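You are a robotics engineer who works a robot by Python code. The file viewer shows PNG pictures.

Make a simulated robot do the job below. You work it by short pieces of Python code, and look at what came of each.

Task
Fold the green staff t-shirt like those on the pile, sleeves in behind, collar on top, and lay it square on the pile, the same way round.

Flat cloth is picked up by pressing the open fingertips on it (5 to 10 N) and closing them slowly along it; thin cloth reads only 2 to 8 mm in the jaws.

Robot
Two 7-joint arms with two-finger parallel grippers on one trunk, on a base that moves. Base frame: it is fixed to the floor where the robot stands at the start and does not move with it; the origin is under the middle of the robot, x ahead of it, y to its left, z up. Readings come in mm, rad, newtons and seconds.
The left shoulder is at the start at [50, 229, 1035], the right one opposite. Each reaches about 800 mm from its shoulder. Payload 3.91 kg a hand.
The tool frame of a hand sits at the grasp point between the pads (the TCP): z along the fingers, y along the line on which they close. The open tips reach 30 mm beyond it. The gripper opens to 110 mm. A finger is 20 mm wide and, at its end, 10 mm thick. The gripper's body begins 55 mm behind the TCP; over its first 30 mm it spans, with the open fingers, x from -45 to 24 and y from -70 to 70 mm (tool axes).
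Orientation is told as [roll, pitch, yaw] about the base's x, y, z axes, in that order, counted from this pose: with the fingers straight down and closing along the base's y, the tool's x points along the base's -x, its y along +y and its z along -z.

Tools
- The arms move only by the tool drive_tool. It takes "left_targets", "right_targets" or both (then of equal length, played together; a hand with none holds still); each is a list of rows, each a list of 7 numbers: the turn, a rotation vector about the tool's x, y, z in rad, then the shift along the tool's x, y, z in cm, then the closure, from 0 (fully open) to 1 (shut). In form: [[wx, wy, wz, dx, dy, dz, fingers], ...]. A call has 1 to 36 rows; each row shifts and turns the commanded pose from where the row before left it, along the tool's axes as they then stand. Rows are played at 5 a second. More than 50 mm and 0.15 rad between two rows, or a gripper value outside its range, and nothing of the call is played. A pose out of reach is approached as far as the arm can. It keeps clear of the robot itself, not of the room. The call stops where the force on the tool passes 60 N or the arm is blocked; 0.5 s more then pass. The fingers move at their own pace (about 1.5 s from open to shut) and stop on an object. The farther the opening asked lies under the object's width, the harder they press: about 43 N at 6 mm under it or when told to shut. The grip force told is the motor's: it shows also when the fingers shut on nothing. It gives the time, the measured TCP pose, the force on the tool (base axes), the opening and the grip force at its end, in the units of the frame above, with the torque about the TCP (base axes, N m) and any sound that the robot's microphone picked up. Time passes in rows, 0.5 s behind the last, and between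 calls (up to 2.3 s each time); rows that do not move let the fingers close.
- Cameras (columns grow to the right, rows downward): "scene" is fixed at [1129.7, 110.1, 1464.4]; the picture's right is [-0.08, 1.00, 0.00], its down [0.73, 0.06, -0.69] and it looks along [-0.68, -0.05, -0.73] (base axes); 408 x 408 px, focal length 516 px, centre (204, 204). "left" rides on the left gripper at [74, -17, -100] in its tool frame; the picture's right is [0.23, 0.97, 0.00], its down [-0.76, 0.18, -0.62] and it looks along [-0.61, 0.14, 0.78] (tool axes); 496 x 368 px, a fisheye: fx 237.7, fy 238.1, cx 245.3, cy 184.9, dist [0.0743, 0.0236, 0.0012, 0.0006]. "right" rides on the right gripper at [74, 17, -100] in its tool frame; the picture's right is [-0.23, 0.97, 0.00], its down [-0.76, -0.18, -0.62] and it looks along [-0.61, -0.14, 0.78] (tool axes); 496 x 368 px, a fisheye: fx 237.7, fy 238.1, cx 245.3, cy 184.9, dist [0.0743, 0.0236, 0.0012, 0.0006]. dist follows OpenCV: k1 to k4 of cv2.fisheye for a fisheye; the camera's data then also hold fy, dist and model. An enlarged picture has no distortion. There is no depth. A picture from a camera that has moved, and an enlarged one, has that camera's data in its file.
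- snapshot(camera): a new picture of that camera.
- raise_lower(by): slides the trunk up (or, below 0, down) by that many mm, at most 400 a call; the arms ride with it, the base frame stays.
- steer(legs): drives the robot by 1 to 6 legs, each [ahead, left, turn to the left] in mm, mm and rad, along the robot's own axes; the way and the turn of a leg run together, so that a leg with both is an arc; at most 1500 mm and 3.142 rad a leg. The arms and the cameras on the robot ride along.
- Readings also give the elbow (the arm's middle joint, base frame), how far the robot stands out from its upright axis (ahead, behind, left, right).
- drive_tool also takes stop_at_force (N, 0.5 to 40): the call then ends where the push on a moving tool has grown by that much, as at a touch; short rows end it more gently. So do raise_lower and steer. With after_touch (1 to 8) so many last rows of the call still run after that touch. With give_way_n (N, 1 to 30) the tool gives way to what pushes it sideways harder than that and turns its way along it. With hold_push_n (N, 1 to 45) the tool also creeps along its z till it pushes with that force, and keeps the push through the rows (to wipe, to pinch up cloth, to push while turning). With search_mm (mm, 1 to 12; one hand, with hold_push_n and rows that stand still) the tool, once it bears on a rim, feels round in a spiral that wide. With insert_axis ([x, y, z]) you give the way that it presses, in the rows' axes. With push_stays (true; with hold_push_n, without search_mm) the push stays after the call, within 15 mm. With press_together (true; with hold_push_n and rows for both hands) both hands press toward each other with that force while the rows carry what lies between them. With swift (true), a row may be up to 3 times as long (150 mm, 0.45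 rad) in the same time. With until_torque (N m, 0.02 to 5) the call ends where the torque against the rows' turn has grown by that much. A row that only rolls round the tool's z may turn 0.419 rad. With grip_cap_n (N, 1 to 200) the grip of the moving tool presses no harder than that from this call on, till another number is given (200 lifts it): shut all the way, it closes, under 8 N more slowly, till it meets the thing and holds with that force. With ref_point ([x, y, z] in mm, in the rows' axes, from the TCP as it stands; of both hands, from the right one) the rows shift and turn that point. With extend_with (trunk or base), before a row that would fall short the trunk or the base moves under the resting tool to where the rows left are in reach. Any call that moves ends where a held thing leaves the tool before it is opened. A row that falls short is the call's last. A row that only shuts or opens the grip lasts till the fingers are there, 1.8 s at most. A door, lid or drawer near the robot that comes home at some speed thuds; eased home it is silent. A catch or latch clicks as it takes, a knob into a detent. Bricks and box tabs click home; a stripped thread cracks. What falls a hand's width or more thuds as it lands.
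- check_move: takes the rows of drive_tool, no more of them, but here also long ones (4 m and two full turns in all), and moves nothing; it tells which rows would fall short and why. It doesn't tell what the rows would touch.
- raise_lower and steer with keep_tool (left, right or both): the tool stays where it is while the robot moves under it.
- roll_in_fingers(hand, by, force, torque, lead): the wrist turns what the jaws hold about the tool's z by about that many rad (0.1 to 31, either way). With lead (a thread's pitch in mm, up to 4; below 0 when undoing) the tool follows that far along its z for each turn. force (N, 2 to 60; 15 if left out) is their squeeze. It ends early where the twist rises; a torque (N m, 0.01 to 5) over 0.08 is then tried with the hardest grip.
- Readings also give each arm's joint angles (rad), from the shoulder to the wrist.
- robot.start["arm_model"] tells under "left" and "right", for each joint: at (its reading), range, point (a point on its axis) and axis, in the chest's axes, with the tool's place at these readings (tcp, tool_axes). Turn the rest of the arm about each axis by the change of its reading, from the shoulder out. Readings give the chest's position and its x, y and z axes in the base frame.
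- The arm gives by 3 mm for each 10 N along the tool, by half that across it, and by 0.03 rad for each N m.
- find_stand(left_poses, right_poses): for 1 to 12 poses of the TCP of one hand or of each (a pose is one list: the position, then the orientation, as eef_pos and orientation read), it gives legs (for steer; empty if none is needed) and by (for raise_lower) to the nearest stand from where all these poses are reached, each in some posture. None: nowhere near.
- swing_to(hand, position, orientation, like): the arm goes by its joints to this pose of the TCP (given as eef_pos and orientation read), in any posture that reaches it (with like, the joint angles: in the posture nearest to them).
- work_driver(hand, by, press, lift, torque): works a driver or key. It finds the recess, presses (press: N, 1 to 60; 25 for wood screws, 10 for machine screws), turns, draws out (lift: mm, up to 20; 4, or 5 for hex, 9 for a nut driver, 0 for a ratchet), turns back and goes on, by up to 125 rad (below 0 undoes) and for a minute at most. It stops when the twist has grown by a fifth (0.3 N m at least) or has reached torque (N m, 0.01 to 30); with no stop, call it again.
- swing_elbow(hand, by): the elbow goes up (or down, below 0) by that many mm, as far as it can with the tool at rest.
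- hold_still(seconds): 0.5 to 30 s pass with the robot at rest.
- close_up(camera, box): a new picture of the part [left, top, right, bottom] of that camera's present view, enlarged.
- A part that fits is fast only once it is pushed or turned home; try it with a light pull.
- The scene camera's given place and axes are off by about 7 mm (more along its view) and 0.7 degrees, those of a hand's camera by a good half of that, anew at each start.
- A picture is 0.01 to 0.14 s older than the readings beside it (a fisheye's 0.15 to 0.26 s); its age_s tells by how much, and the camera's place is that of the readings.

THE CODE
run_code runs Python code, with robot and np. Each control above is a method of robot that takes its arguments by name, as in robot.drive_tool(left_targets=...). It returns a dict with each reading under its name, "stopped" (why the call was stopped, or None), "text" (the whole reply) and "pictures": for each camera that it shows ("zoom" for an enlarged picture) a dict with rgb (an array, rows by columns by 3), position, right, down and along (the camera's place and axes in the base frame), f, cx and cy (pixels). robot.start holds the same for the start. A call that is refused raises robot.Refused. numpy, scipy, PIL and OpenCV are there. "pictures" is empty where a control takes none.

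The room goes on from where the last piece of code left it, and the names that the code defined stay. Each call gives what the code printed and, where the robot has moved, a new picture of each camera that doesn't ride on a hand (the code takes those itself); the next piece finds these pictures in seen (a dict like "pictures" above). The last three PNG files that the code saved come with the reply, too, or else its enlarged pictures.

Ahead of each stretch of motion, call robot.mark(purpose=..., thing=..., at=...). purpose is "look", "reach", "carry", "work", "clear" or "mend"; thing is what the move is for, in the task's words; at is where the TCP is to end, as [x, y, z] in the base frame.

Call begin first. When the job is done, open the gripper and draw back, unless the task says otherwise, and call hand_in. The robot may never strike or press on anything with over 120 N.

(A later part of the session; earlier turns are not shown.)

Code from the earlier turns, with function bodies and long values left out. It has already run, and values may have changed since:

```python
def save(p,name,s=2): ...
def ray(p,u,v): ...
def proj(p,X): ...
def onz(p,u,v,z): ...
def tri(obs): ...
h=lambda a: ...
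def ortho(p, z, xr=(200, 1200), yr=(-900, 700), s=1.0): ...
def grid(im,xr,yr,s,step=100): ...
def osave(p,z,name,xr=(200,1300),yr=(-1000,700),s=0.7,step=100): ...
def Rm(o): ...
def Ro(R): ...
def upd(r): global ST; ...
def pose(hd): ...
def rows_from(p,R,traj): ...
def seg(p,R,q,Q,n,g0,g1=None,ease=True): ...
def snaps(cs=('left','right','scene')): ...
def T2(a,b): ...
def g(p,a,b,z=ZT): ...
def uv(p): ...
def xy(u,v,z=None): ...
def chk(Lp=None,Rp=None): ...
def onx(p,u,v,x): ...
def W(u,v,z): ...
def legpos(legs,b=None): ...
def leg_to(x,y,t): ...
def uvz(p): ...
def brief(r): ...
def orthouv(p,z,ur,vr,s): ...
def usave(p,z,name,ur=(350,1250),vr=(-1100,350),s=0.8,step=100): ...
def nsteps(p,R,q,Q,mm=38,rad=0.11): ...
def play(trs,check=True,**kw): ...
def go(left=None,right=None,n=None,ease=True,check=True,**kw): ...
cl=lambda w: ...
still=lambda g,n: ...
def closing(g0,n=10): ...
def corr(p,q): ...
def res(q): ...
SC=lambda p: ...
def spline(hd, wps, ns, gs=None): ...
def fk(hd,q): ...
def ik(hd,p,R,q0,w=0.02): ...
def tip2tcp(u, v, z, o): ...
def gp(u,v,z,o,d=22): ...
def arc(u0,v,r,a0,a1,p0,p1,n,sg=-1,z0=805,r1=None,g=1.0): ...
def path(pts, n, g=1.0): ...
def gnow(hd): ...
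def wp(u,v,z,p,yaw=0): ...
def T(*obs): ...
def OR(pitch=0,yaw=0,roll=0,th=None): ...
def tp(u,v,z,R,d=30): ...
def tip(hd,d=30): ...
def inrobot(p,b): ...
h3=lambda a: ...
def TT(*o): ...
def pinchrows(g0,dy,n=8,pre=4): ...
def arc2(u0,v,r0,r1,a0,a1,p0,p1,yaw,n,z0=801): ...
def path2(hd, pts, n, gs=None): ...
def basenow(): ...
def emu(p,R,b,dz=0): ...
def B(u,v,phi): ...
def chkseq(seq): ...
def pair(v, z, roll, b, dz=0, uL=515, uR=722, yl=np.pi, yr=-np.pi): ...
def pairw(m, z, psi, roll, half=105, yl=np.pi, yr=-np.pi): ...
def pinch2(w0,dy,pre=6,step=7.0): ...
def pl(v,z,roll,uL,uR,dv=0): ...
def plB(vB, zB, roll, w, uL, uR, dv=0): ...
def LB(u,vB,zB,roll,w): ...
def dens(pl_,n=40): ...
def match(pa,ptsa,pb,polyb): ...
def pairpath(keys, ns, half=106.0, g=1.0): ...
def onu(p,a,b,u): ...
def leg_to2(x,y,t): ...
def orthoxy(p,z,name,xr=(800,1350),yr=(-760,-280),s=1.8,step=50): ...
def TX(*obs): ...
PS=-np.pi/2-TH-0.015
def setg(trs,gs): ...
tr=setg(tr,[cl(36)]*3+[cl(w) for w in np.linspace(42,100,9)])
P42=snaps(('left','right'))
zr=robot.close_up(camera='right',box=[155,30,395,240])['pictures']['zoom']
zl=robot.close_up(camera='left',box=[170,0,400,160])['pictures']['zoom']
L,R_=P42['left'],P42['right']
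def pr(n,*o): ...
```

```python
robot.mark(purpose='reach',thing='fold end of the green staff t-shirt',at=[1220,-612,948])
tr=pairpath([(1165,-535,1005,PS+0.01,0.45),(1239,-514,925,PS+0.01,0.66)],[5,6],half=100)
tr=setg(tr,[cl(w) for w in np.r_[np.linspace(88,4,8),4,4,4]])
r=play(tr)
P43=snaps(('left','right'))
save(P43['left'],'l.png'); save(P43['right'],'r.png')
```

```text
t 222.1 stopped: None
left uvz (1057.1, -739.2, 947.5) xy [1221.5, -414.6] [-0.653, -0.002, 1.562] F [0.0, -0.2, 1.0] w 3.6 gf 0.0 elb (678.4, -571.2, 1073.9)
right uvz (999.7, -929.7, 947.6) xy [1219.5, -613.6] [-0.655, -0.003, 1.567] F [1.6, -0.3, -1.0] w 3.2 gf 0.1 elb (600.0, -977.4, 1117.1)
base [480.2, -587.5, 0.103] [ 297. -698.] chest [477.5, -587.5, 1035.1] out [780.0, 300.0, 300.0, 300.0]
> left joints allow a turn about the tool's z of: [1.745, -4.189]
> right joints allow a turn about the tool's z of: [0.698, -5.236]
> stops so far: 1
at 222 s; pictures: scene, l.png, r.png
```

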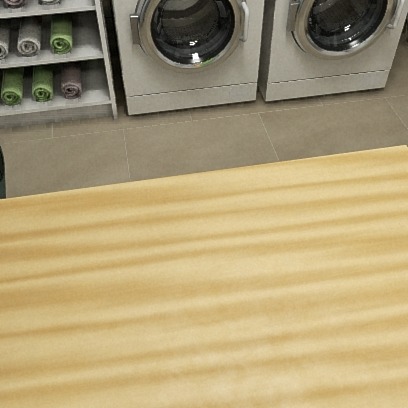

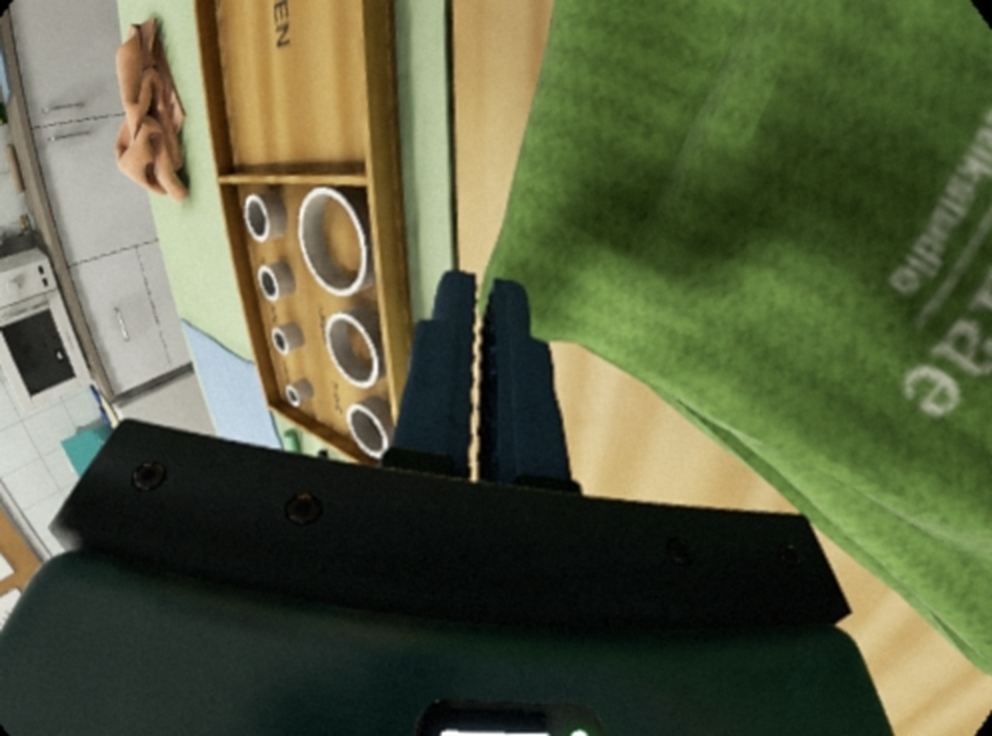

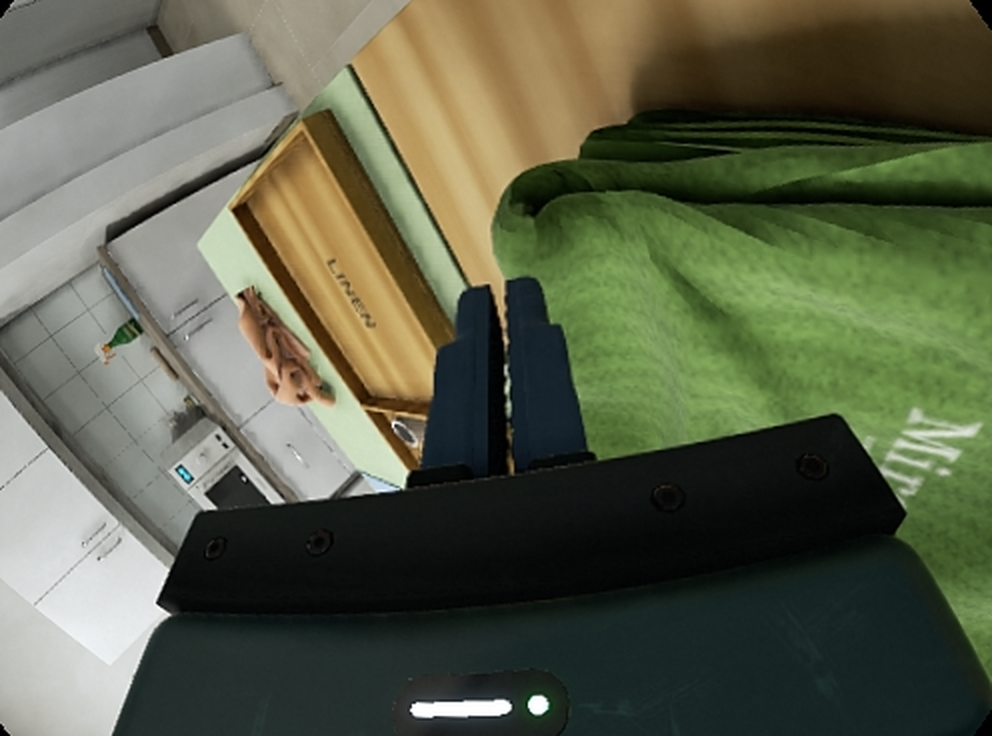

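```python
pr('inner loop R',(zr,103,494),(P43['right'],528,213))
pr('pile far-right',(zr,127,440),(P43['right'],580,152))
pr('M corner',(zr,396,555),(P43['right'],915,411))
pr('far-left',(P42['left'],280,201),(P43['left'],487,335))
pr('e',(P42['left'],472,172),(P43['left'],930,388))
for z in (880,890,900): print(z,[np.round(onz(P43['left'],h(a),h(b),z)) for a,b in [(487,270),(520,150),(552,10)]],[np.round(onz(P43['right'],h(a),h(b),z)) for a,b in [(492,235),(500,270)]])
```

```text
inner loop R [1212. -644.  926.] [1.7, 1.7]
pile far-right [1333. -591.  691.] [1.1, 1.1]
M corner [1107. -572.  879.] [0.8, 0.8]
far-left [1234. -408.  934.] [2.8, 2.8]
e [1112. -446.  888.] [0.2, 0.2]
880 [array([1270., -399.,  880.]), array([1269., -451.,  880.]), array([1270., -502.,  880.])] [array([1270., -612.,  880.]), array([1271., -596.,  880.])]
890 [array([1264., -404.,  890.]), array([1262., -454.,  890.]), array([1264., -502.,  890.])] [array([1261., -618.,  890.]), array([1261., -602.,  890.])]
900 [array([1257., -410.,  900.]), array([1256., -456.,  900.]), array([1258., -501.,  900.])] [array([1251., -623.,  900.]), array([1252., -609.,  900.])]
at 222 s; pictures: none, as the robot has not moved
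```

```python
robot.mark(purpose='work',thing='fold end of the green staff t-shirt',at=[1227,-614,890])
tr=pairpath([(1246,-514,866,PS+0.01,0.68)],[7],half=100,g=cl(4))
r=play(tr,stop_at_force=4)
P44=snaps(('left','right'))
save(P44['left'],'l.png'); save(P44['right'],'r.png')
for hd in ('left','right'):
    p,R=pose(hd); print(hd,p+30*R[:,2])
```

```text
t 225.2 stopped: stopped in row 7 (right hand): the force on the tool changed by as much as was asked; the commanded pose now lies on the row's line, as far along as the tool got
left uvz (1062.2, -740.3, 897.0) xy [1226.7, -414.2] [-0.681, 0.005, 1.562] F [-0.1, -0.3, 3.6] w 3.4 gf 0.0 elb (684.2, -562.3, 1048.9)
right uvz (1005.7, -932.7, 897.3) xy [1226.2, -614.8] [-0.685, 0.003, 1.566] F [0.7, -1.0, 2.4] w 3.0 gf 0.0 elb (605.3, -980.1, 1090.2)
base [480.2, -587.5, 0.103] [ 297. -698.] chest [477.1, -587.7, 1034.8] out [790.0, 300.0, 300.0, 300.0]
> left joints allow a turn about the tool's z of: [1.745, -4.189]
> right joints allow a turn about the tool's z of: [0.524, -5.411]
> stops so far: 1
> stopped in row 7 (right hand): the force on the tool changed by as much as was asked; the commanded pose now lies on the row's line, as far along as the tool got
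left [1245.58535265 -414.48267157  873.69198524]
right [1245.17963774 -614.96073165  874.06753313]
at 225 s; pictures: scene, l.png, r.png
```

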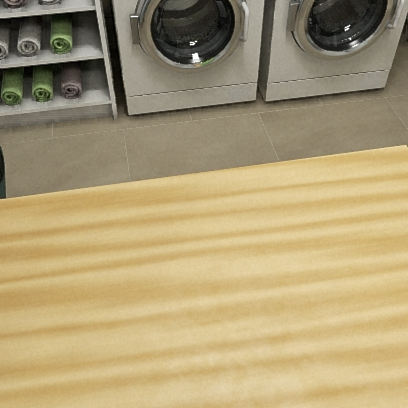

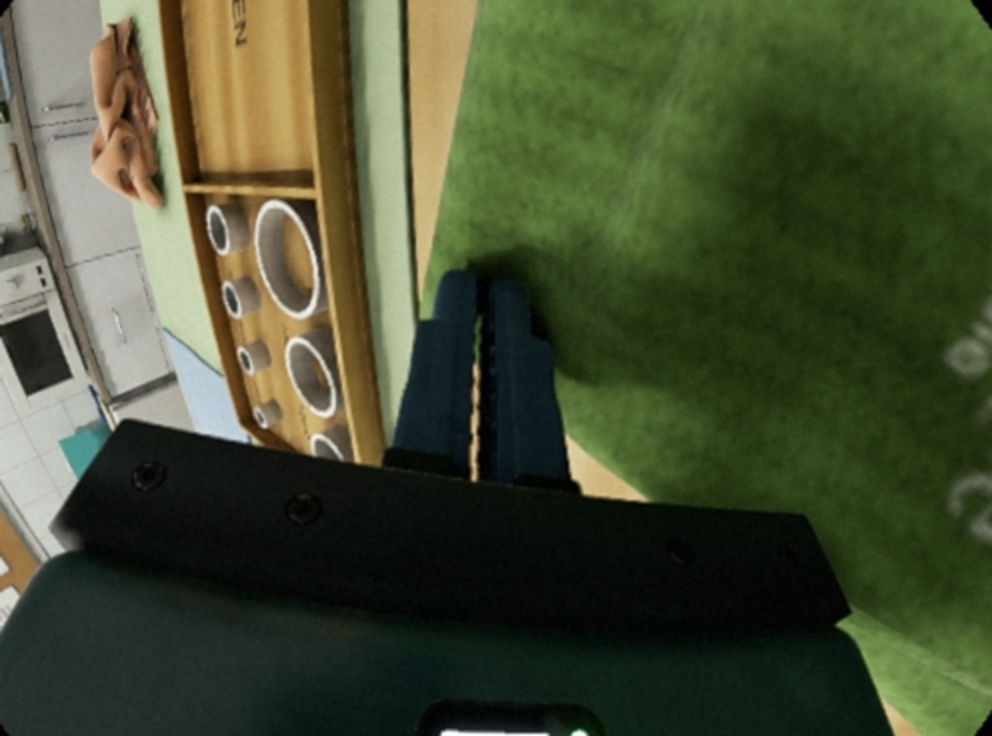

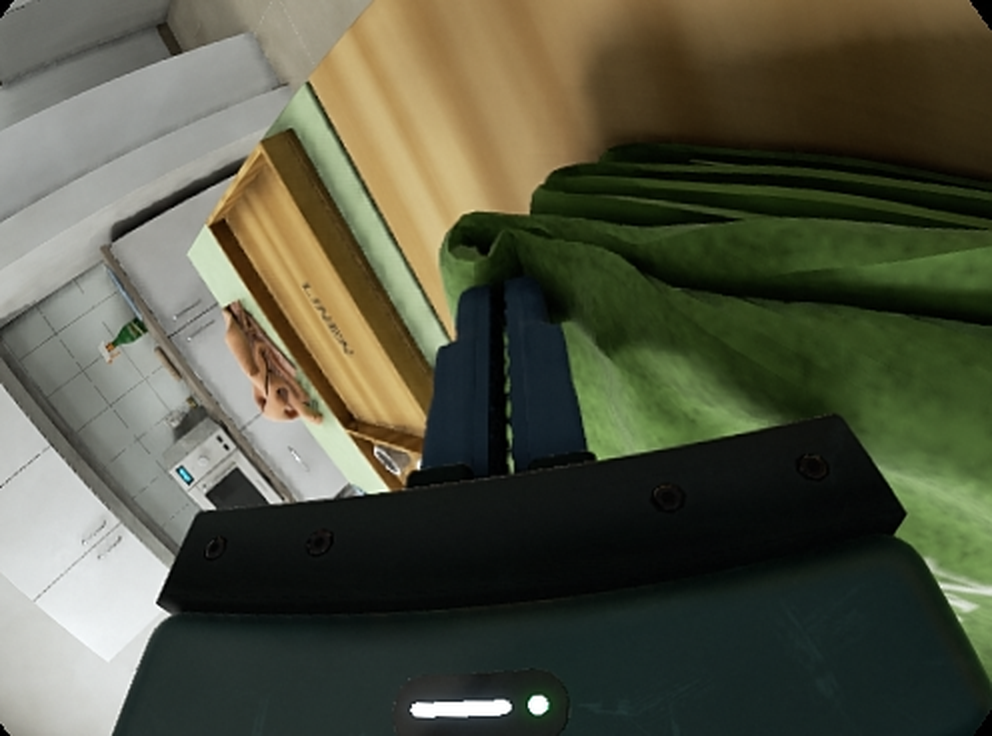

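```python
robot.mark(purpose='work',thing='green staff t-shirt',at=[1212,-614,900])
tr=pairpath([(1231,-514.5,877,PS+0.005,0.68)],[4],half=100,g=cl(4))
r=play(tr)
P45=snaps(('left','right'))
save(P45['left'],'l.png'); save(P45['right'],'r.png')
for hd in ('left','right'):
    p,R=pose(hd); print(hd,p+30*R[:,2])
```

```text
t 226.7 stopped: None
left uvz (1049.3, -736.7, 898.6) xy [1213.3, -414.4] [-0.681, -0.002, 1.562] F [0.7, -0.5, 1.4] w 3.6 gf 0.0 elb (689.8, -528.5, 1063.1)
right uvz (991.4, -928.0, 898.9) xy [1211.1, -614.3] [-0.679, 0.003, 1.565] F [3.0, -0.3, 0.4] w 3.0 gf 0.0 elb (599.7, -996.1, 1100.1)
base [480.2, -587.5, 0.103] [ 297. -698.] chest [477.5, -587.5, 1034.6] out [780.0, 300.0, 310.0, 320.0]
> left joints allow a turn about the tool's z of: [1.92, -4.014]
> right joints allow a turn about the tool's z of: [0.349, -5.411]
> stops so far: 1
left [1232.18678782 -414.51952026  875.29174051]
right [1229.93973166 -614.47924164  875.55407137]
at 227 s; pictures: scene, l.png, r.png
```

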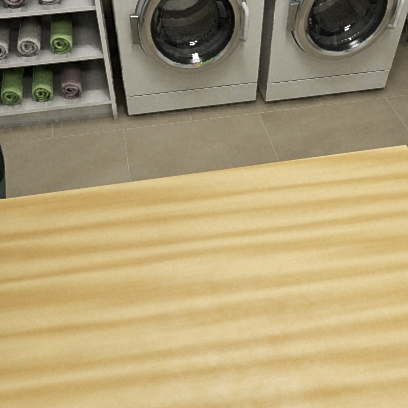

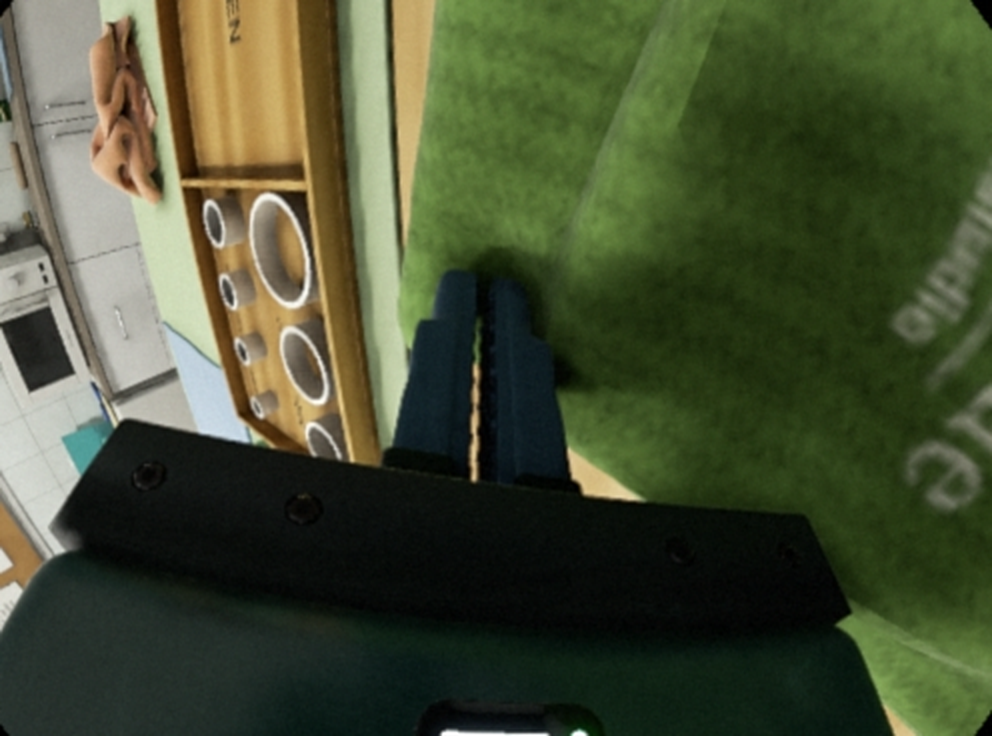

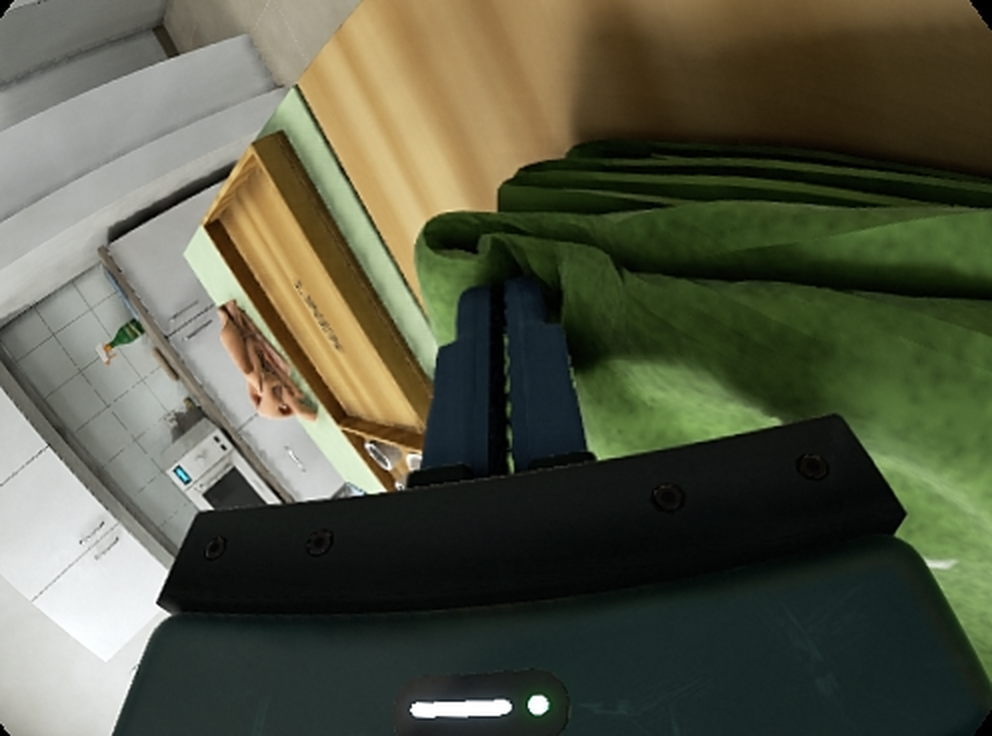

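```python
robot.mark(purpose='clear',thing='green staff t-shirt',at=[1020,-676,1130])
tr=pairpath([(1241,-514,888,PS+0.005,0.68),(1232,-516,935,PS,0.64),(1150,-538,1020,PS,0.42),(1030,-570,1100,PS,0.2)],[2,2,4,5],half=103)
tr=setg(tr,[cl(4)]*4+[cl(w) for w in np.linspace(16,108,9)])
r=play(tr)
P46=snaps(('left','right'))
zr2=robot.close_up(camera='right',box=[140,30,380,250])['pictures']['zoom']; save(zr2,'zr.png',2)
orthoxy(P46['left'],878,'ol.png'); orthoxy(P46['right'],878,'or.png')
```

```text
t 230.0 stopped: None
left uvz (854.6, -734.5, 1129.4) xy [1025.7, -466.7] [-0.2, 0.0, 1.557] F [0.6, -0.8, 0.7] w 107.7 gf 0.0 elb (644.3, -505.9, 1202.1)
right uvz (794.5, -930.8, 1130.3) xy [1022.8, -671.9] [-0.199, 0.0, 1.548] F [0.7, 0.3, -0.2] w 107.7 gf 0.0 elb (508.7, -1061.5, 1228.0)
base [480.2, -587.5, 0.103] [ 297. -698.] chest [477.7, -587.5, 1034.6] out [620.0, 300.0, 320.0, 390.0]
> left joints allow a turn about the tool's z of: [2.094, -4.014]
> right joints allow a turn about the tool's z of: [0.698, -5.411]
> stops so far: 1
at 230 s; pictures: scene, zr.png, ol.png, or.png
```

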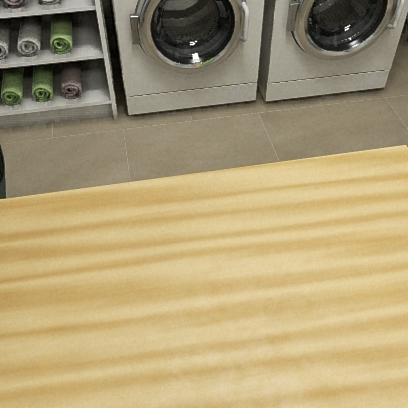

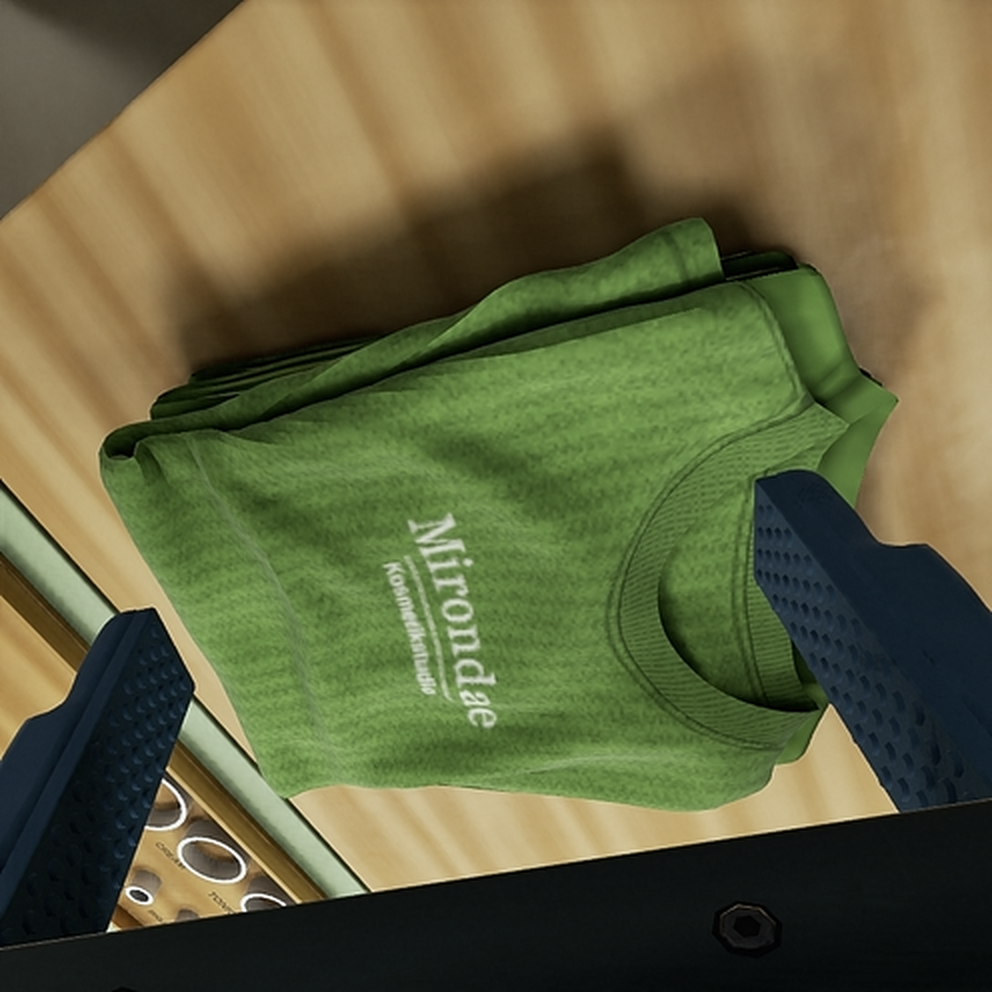

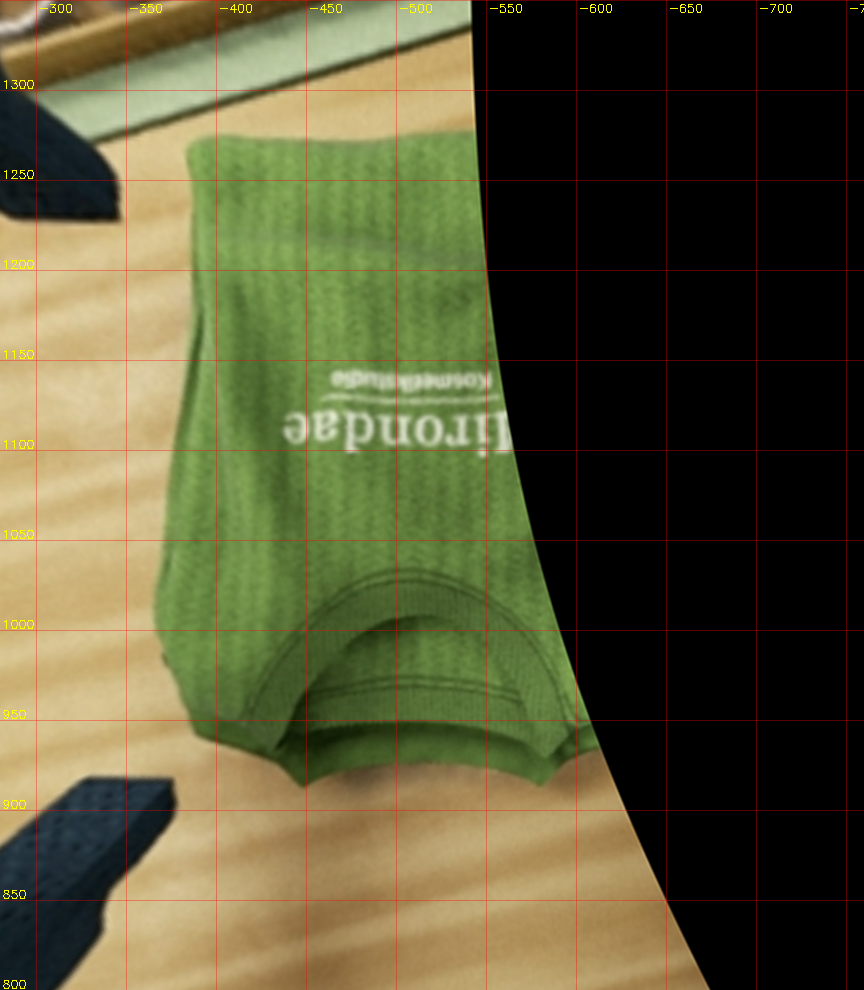

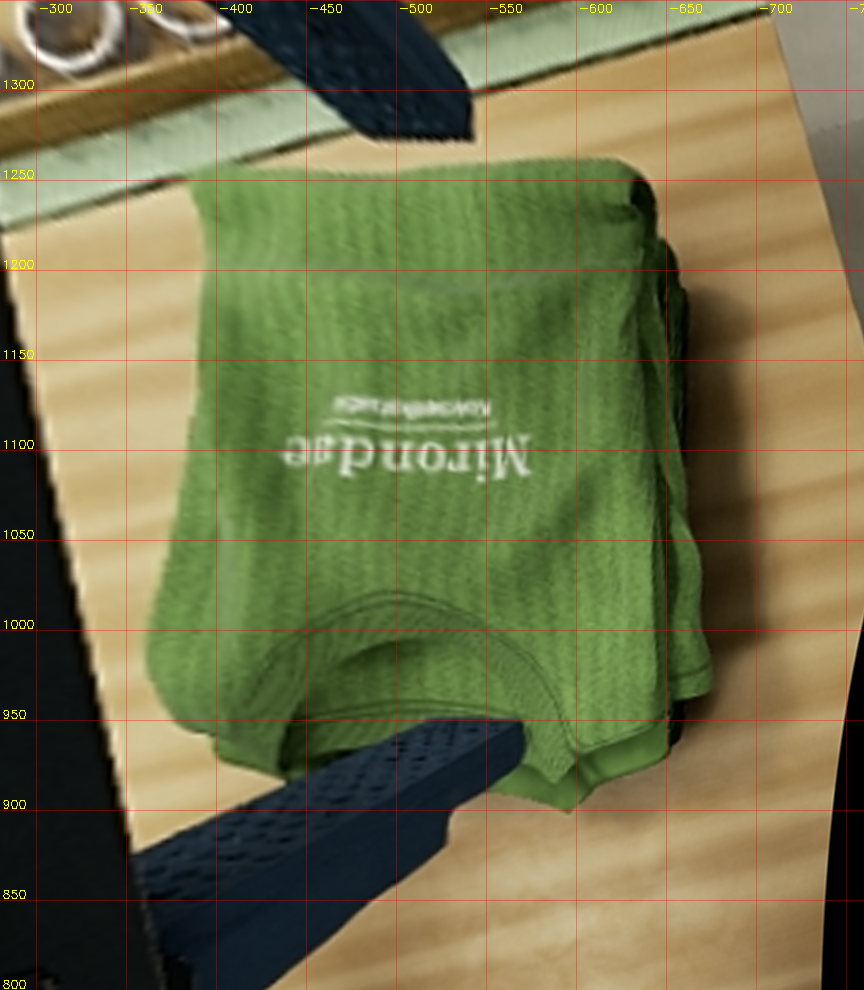

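```python
pr('hem tip',(zr,716,245),(zr2,701,219))
pr('hem junction',(zr,737,305),(zr2,722,275))
pr('hem stitch',(zr,680,256),(zr2,668,229))
pr('pile tip',(zr,906,434),(zr2,896,399))
pr('my tip',(zr,858,458),(zr2,849,424))
pr('M',(zr,396,555),(zr2,409,519))
for nm,a,b in [('hem tip',701,219),('hem mid',600,262),('hem far',500,290),('pile edge',760,251),('pile shoulder',810,267),('my edge',700,287)]:
    print(nm,[np.round(onz(zr2,h(a),h(b),z),0)[:2] for z in (810,830,850,870)])
```

```text
hem tip [ 966. -670.  857.] [0.3, 0.3]
hem junction [ 960. -652.  869.] [0.0, 0.0]
hem stitch [ 979. -669.  855.] [0.1, 0.1]
pile tip [ 892. -584.  852.] [0.0, 0.0]
my tip [ 911. -581.  863.] [0.3, 0.3]
M [1104. -579.  889.] [0.6, 0.6]
hem tip [array([ 964., -661.]), array([ 965., -665.]), array([ 966., -669.]), array([ 967., -673.])]
hem mid [array([1008., -653.]), array([1007., -657.]), array([1006., -662.]), array([1005., -666.])]
hem far [array([1055., -651.]), array([1052., -655.]), array([1048., -660.]), array([1045., -664.])]
pile edge [array([ 941., -643.]), array([ 943., -648.]), array([ 945., -652.]), array([ 947., -657.])]
pile shoulder [array([ 920., -632.]), array([ 923., -637.]), array([ 926., -643.]), array([ 930., -648.])]
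my edge [array([ 966., -633.]), array([ 967., -639.]), array([ 968., -644.]), array([ 968., -649.])]
at 230 s; pictures: none, as the robot has not moved
```

```python
RLs=pairw((0,0),0,PS,0.1)[0][1]; RRs=pairw((0,0),0,PS,0.1)[1][1]
def tq(x,y,z,R): return (np.array([x,y,z],float)-30*R[:,2],R)
robot.mark(purpose='reach',thing='side edges of the green staff t-shirt',at=[1005,-698,872])
tl=spline('left',[tq(1012,-345,970,RLs),tq(1008,-334,843,RLs)],[6,5],[cl(48),cl(48)])
trr=spline('right',[tq(1012,-696,970,RRs),tq(1008,-698,843,RRs)],[6,5],[cl(48),cl(48)])
r=play({'left':tl,'right':trr})
P47=snaps(('left','right'))
save(P47['left'],'l.png'); save(P47['right'],'r.png')
```

```text
t 232.7 stopped: None
left uvz (871.8, -601.9, 872.3) xy [1005.2, -334.5] [-0.103, 0.005, 1.553] F [0.1, -0.7, 1.3] w 48.1 gf 0.0 elb (665.3, -362.1, 1092.1)
right uvz (769.3, -950.4, 872.6) xy [1004.1, -697.8] [-0.094, -0.002, 1.557] F [0.4, -0.1, -0.3] w 48.1 gf 0.1 elb (523.6, -1125.2, 1139.0)
base [480.2, -587.5, 0.103] [ 297. -698.] chest [477.7, -587.7, 1034.4] out [600.0, 300.0, 470.0, 450.0]
> left joints allow a turn about the tool's z of: [2.094, -4.014]
> right joints allow a turn about the tool's z of: [0.349, -5.585]
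> stops so far: 1
at 233 s; pictures: scene, l.png, r.png
```

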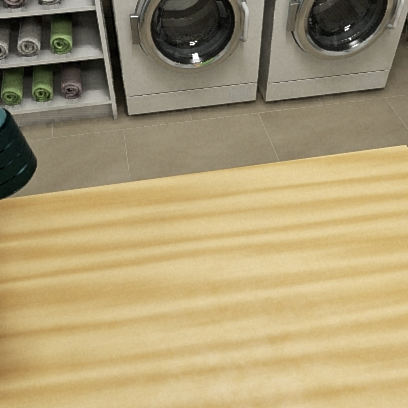

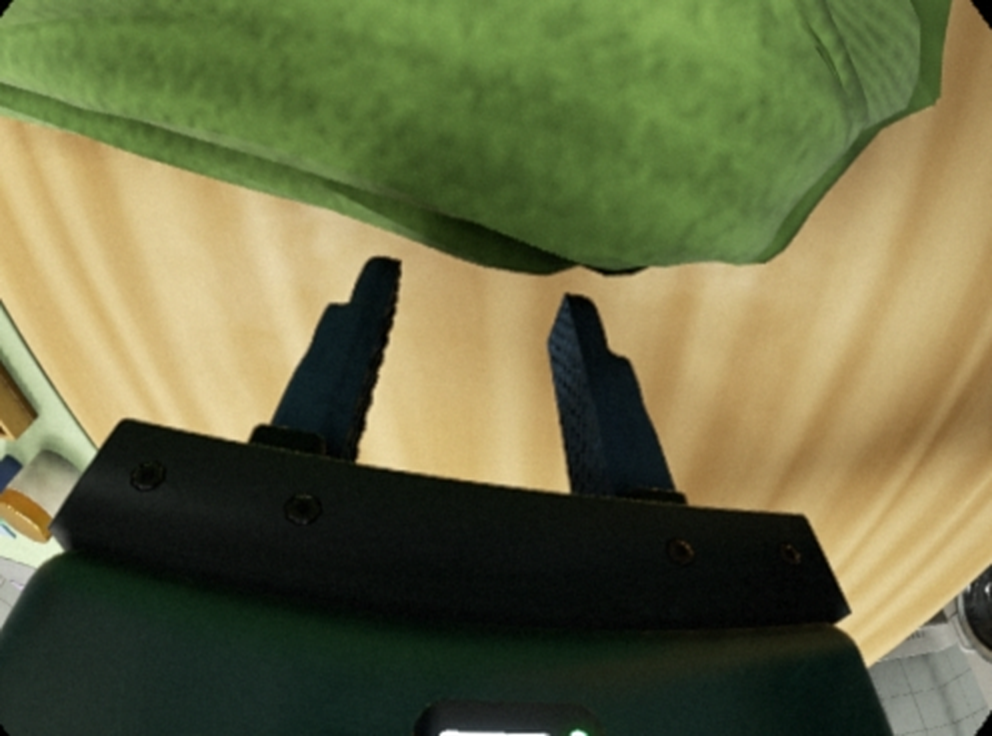

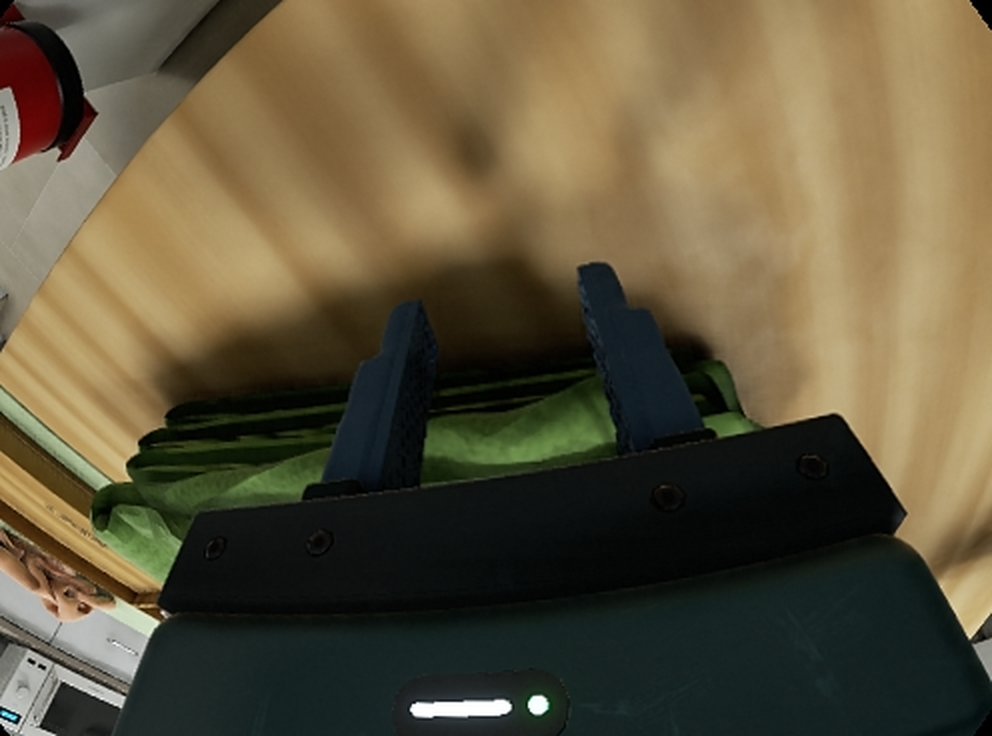

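```python
for nm,a,b in [('dark bulge',540,275),('dark2',620,275),('top edge',600,266),('shoulder',765,263),('under far',300,203)]:
    print(nm,[np.round(onz(P47['left'],h(a),h(b),z),0)[:2] for z in (840,855,870,885)])
robot.mark(purpose='work',thing='side edges of the green staff t-shirt',at=[1005,-656,878])
tl=spline('left',[tq(1008,-364,848,RLs)],[8],[cl(48)])
trr=spline('right',[tq(1008,-655,849,RRs)],[8],[cl(48)])
r=play({'left':tl,'right':trr},stop_at_force=4)
P48=snaps(('left','right'))
save(P48['left'],'l.png'); save(P48['right'],'r.png')
```

```text
dark bulge [array([ 995., -346.]), array([ 996., -353.]), array([ 998., -360.]), array([1000., -367.])]
dark2 [array([ 971., -353.]), array([ 975., -359.]), array([ 980., -365.]), array([ 984., -371.])]
top edge [array([ 978., -354.]), array([ 982., -360.]), array([ 985., -366.]), array([ 989., -372.])]
shoulder [array([ 928., -371.]), array([ 938., -375.]), array([ 947., -379.]), array([ 956., -383.])]
under far [array([1072., -352.]), array([1066., -358.]), array([1059., -365.]), array([1052., -371.])]
t 235.0 stopped: stopped in row 8 (right hand): the force on the tool changed by as much as was asked; the commanded pose now lies on the row's line, as far along as the tool got
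left uvz (865.6, -623.8, 877.5) xy [1005.4, -357.3] [-0.093, -0.005, 1.552] F [0.4, 1.4, 1.4] w 48.1 gf 0.1 elb (670.9, -378.4, 1095.0)
right uvz (779.7, -918.0, 878.1) xy [1005.0, -663.8] [-0.103, 0.0, 1.557] F [0.4, -0.8, -0.4] w 48.1 gf 0.0 elb (539.9, -1101.5, 1141.0)
base [480.2, -587.4, 0.103] [ 297. -698.] chest [477.7, -587.5, 1034.4] out [600.0, 300.0, 450.0, 430.0]
> left joints allow a turn about the tool's z of: [2.094, -3.84]
> right joints allow a turn about the tool's z of: [0.349, -5.585]
> stops so far: 1
> stopped in row 8 (right hand): the force on the tool changed by as much as was asked; the commanded pose now lies on the row's line, as far along as the tool got
at 235 s; pictures: scene, l.png, r.png
```

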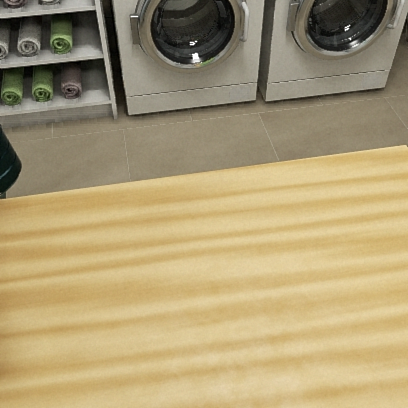

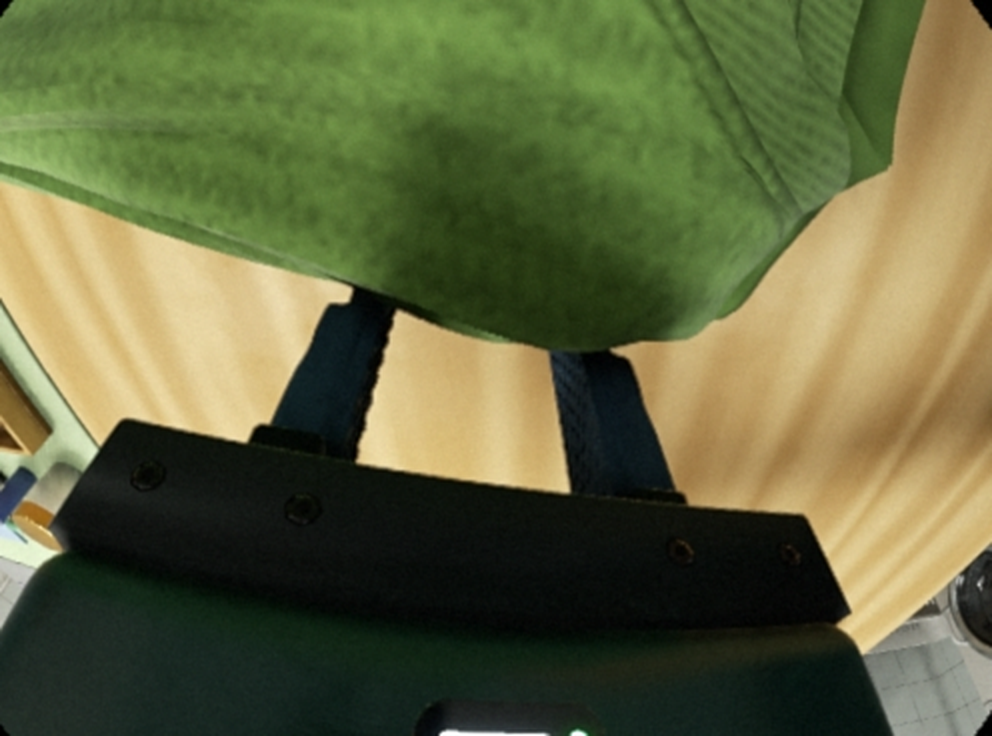

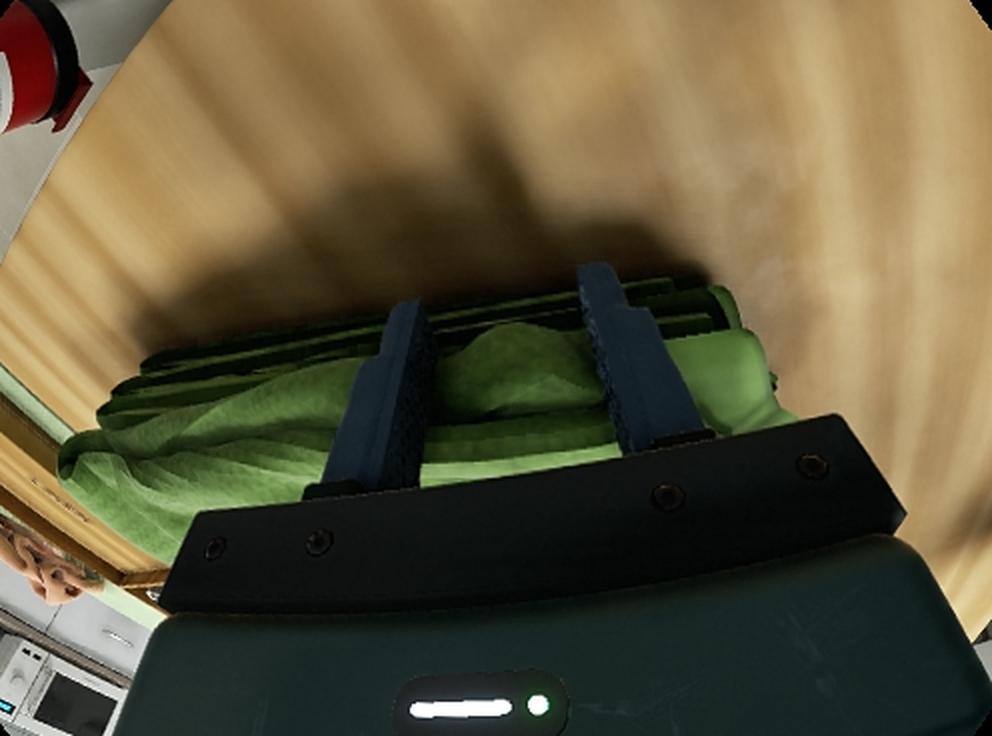

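```python
robot.mark(purpose='clear',thing='green staff t-shirt',at=[1000,-690,960])
tl=spline('left',[tq(1008,-338,862,RLs),tq(1003,-338,930,RLs)],[2,3],[cl(52),cl(75)])
trr=spline('right',[tq(1008,-686,862,RRs),tq(1003,-690,930,RRs)],[2,3],[cl(52),cl(75)])
r=play({'left':tl,'right':trr})
P49=snaps(('left','right'))
save(P49['right'],'r.png'); orthoxy(P49['left'],862,'ol.png'); orthoxy(P49['right'],858,'or.png')
```

```text
t 236.7 stopped: None
left uvz (864.6, -604.0, 959.3) xy [998.9, -338.5] [-0.103, 0.002, 1.56] F [0.1, -0.5, 0.5] w 74.9 gf 0.0 elb (657.1, -365.1, 1125.9)
right uvz (767.3, -942.4, 959.6) xy [999.9, -690.7] [-0.096, -0.003, 1.557] F [0.1, 0.0, -0.1] w 74.9 gf 0.0 elb (510.7, -1119.2, 1171.2)
base [480.2, -587.5, 0.103] [ 297. -698.] chest [477.9, -587.7, 1034.3] out [600.0, 300.0, 460.0, 450.0]
> left joints allow a turn about the tool's z of: [2.094, -4.189]
> right joints allow a turn about the tool's z of: [0.524, -5.585]
> stops so far: 1
at 237 s; pictures: scene, r.png, ol.png, or.png
```

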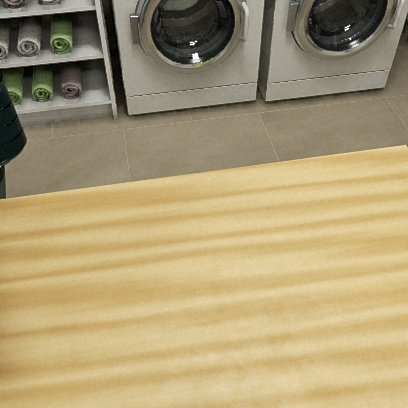

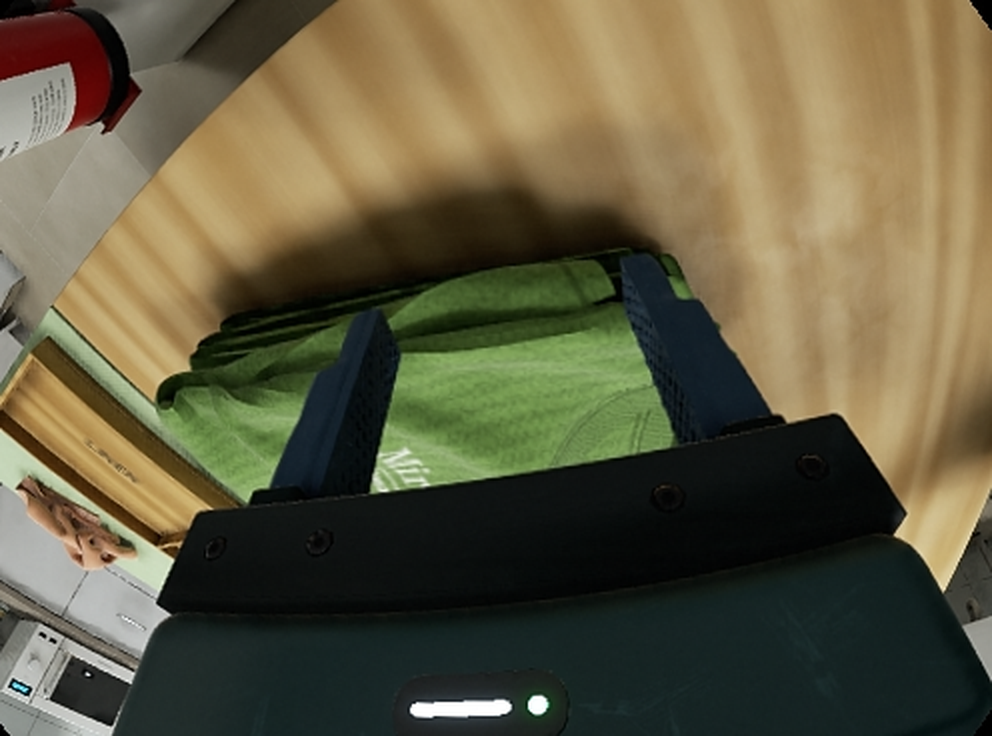

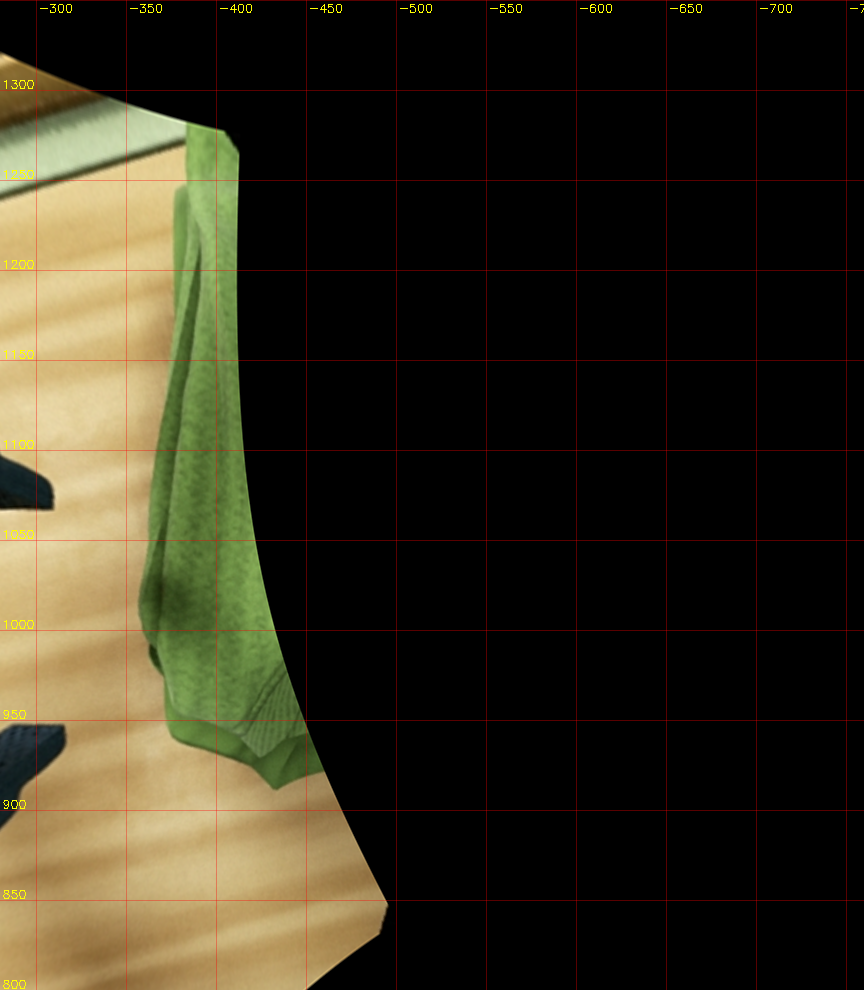

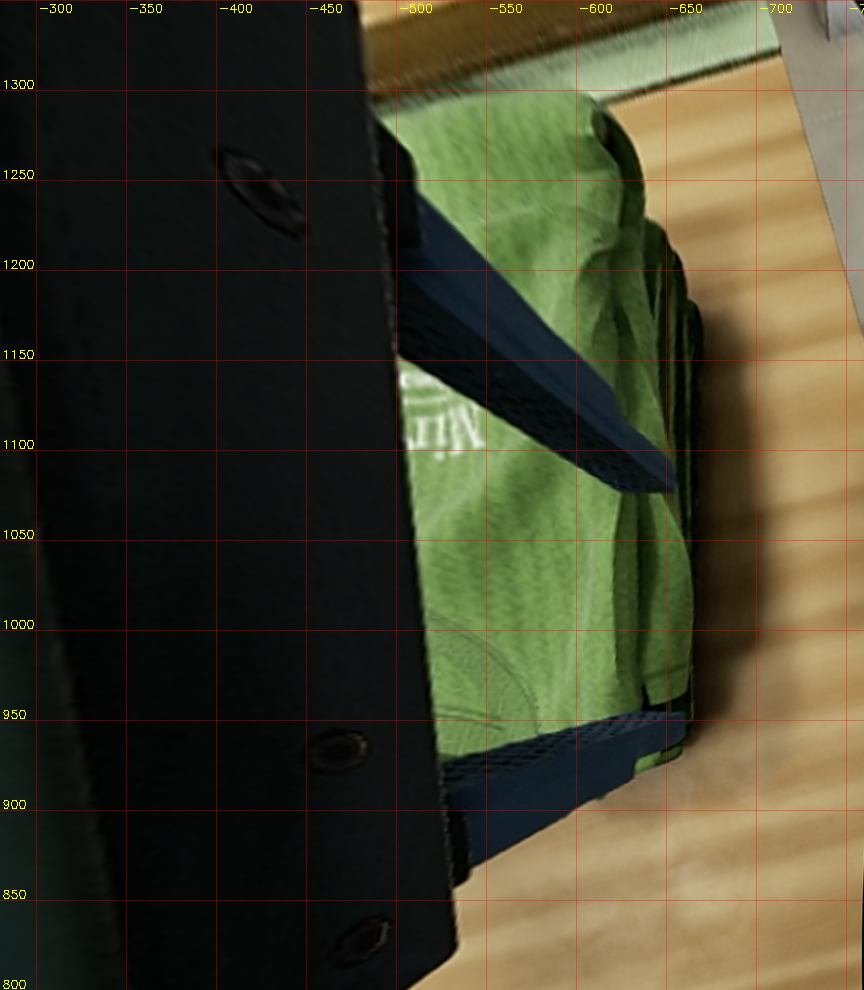

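```python
RL0=pairw((0,0),0,PS,0.0)[0][1]; RR0=pairw((0,0),0,PS,0.0)[1][1]
robot.mark(purpose='work',thing='side edges of the green staff t-shirt',at=[1006,-642,885])
tl=spline('left',[tq(1020,-336,875,RL0),tq(1024,-344,855,RL0)],[3,2],[cl(44),cl(38)])
trr=spline('right',[tq(1006,-688,875,RR0),tq(1006,-680,854,RR0)],[3,2],[cl(42),cl(34)])
r=play({'left':tl,'right':trr})
tl=spline('left',[tq(1024,-374,856,RL0)],[7],[cl(38)])
trr=spline('right',[tq(1006,-641,856,RR0)],[7],[cl(34)])
r=play({'left':tl,'right':trr},stop_at_force=7)
P50=snaps(('left','right'))
save(P50['left'],'l.png'); save(P50['right'],'r.png')
```

```text
t 238.0 stopped: None
left uvz (887.8, -615.4, 884.6) xy [1024.3, -343.0] [0.002, 0.003, 1.562] F [0.2, -0.3, 1.1] w 38.0 gf 0.1 elb (678.5, -399.5, 1088.8)
right uvz (777.0, -933.0, 883.9) xy [1006.6, -678.9] [0.001, 0.007, 1.559] F [0.0, -0.1, 0.1] w 34.0 gf 0.1 elb (540.6, -1106.0, 1133.9)
base [480.2, -587.5, 0.103] [ 297. -698.] chest [477.7, -587.6, 1034.4] out [630.0, 300.0, 430.0, 430.0]
> left joints allow a turn about the tool's z of: [1.92, -4.189]
> right joints allow a turn about the tool's z of: [0.524, -5.585]
> stops so far: 1
t 240.1 stopped: None
left uvz (878.8, -645.5, 886.5) xy [1024.1, -374.4] [0.0, 0.003, 1.552] F [0.5, 0.1, 0.8] w 38.0 gf 0.1 elb (682.4, -418.3, 1094.1)
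right uvz (785.9, -896.9, 886.1) xy [1005.1, -641.8] [-0.005, 0.002, 1.548] F [-0.6, -2.5, 0.4] w 34.0 gf 0.0 elb (556.0, -1082.1, 1135.1)
base [480.2, -587.5, 0.103] [ 297. -698.] chest [477.7, -587.8, 1034.5] out [620.0, 300.0, 420.0, 400.0]
> left joints allow a turn about the tool's z of: [1.92, -4.189]
> right joints allow a turn about the tool's z of: [0.524, -5.585]
> stops so far: 1
at 240 s; pictures: scene, l.png, r.png
```

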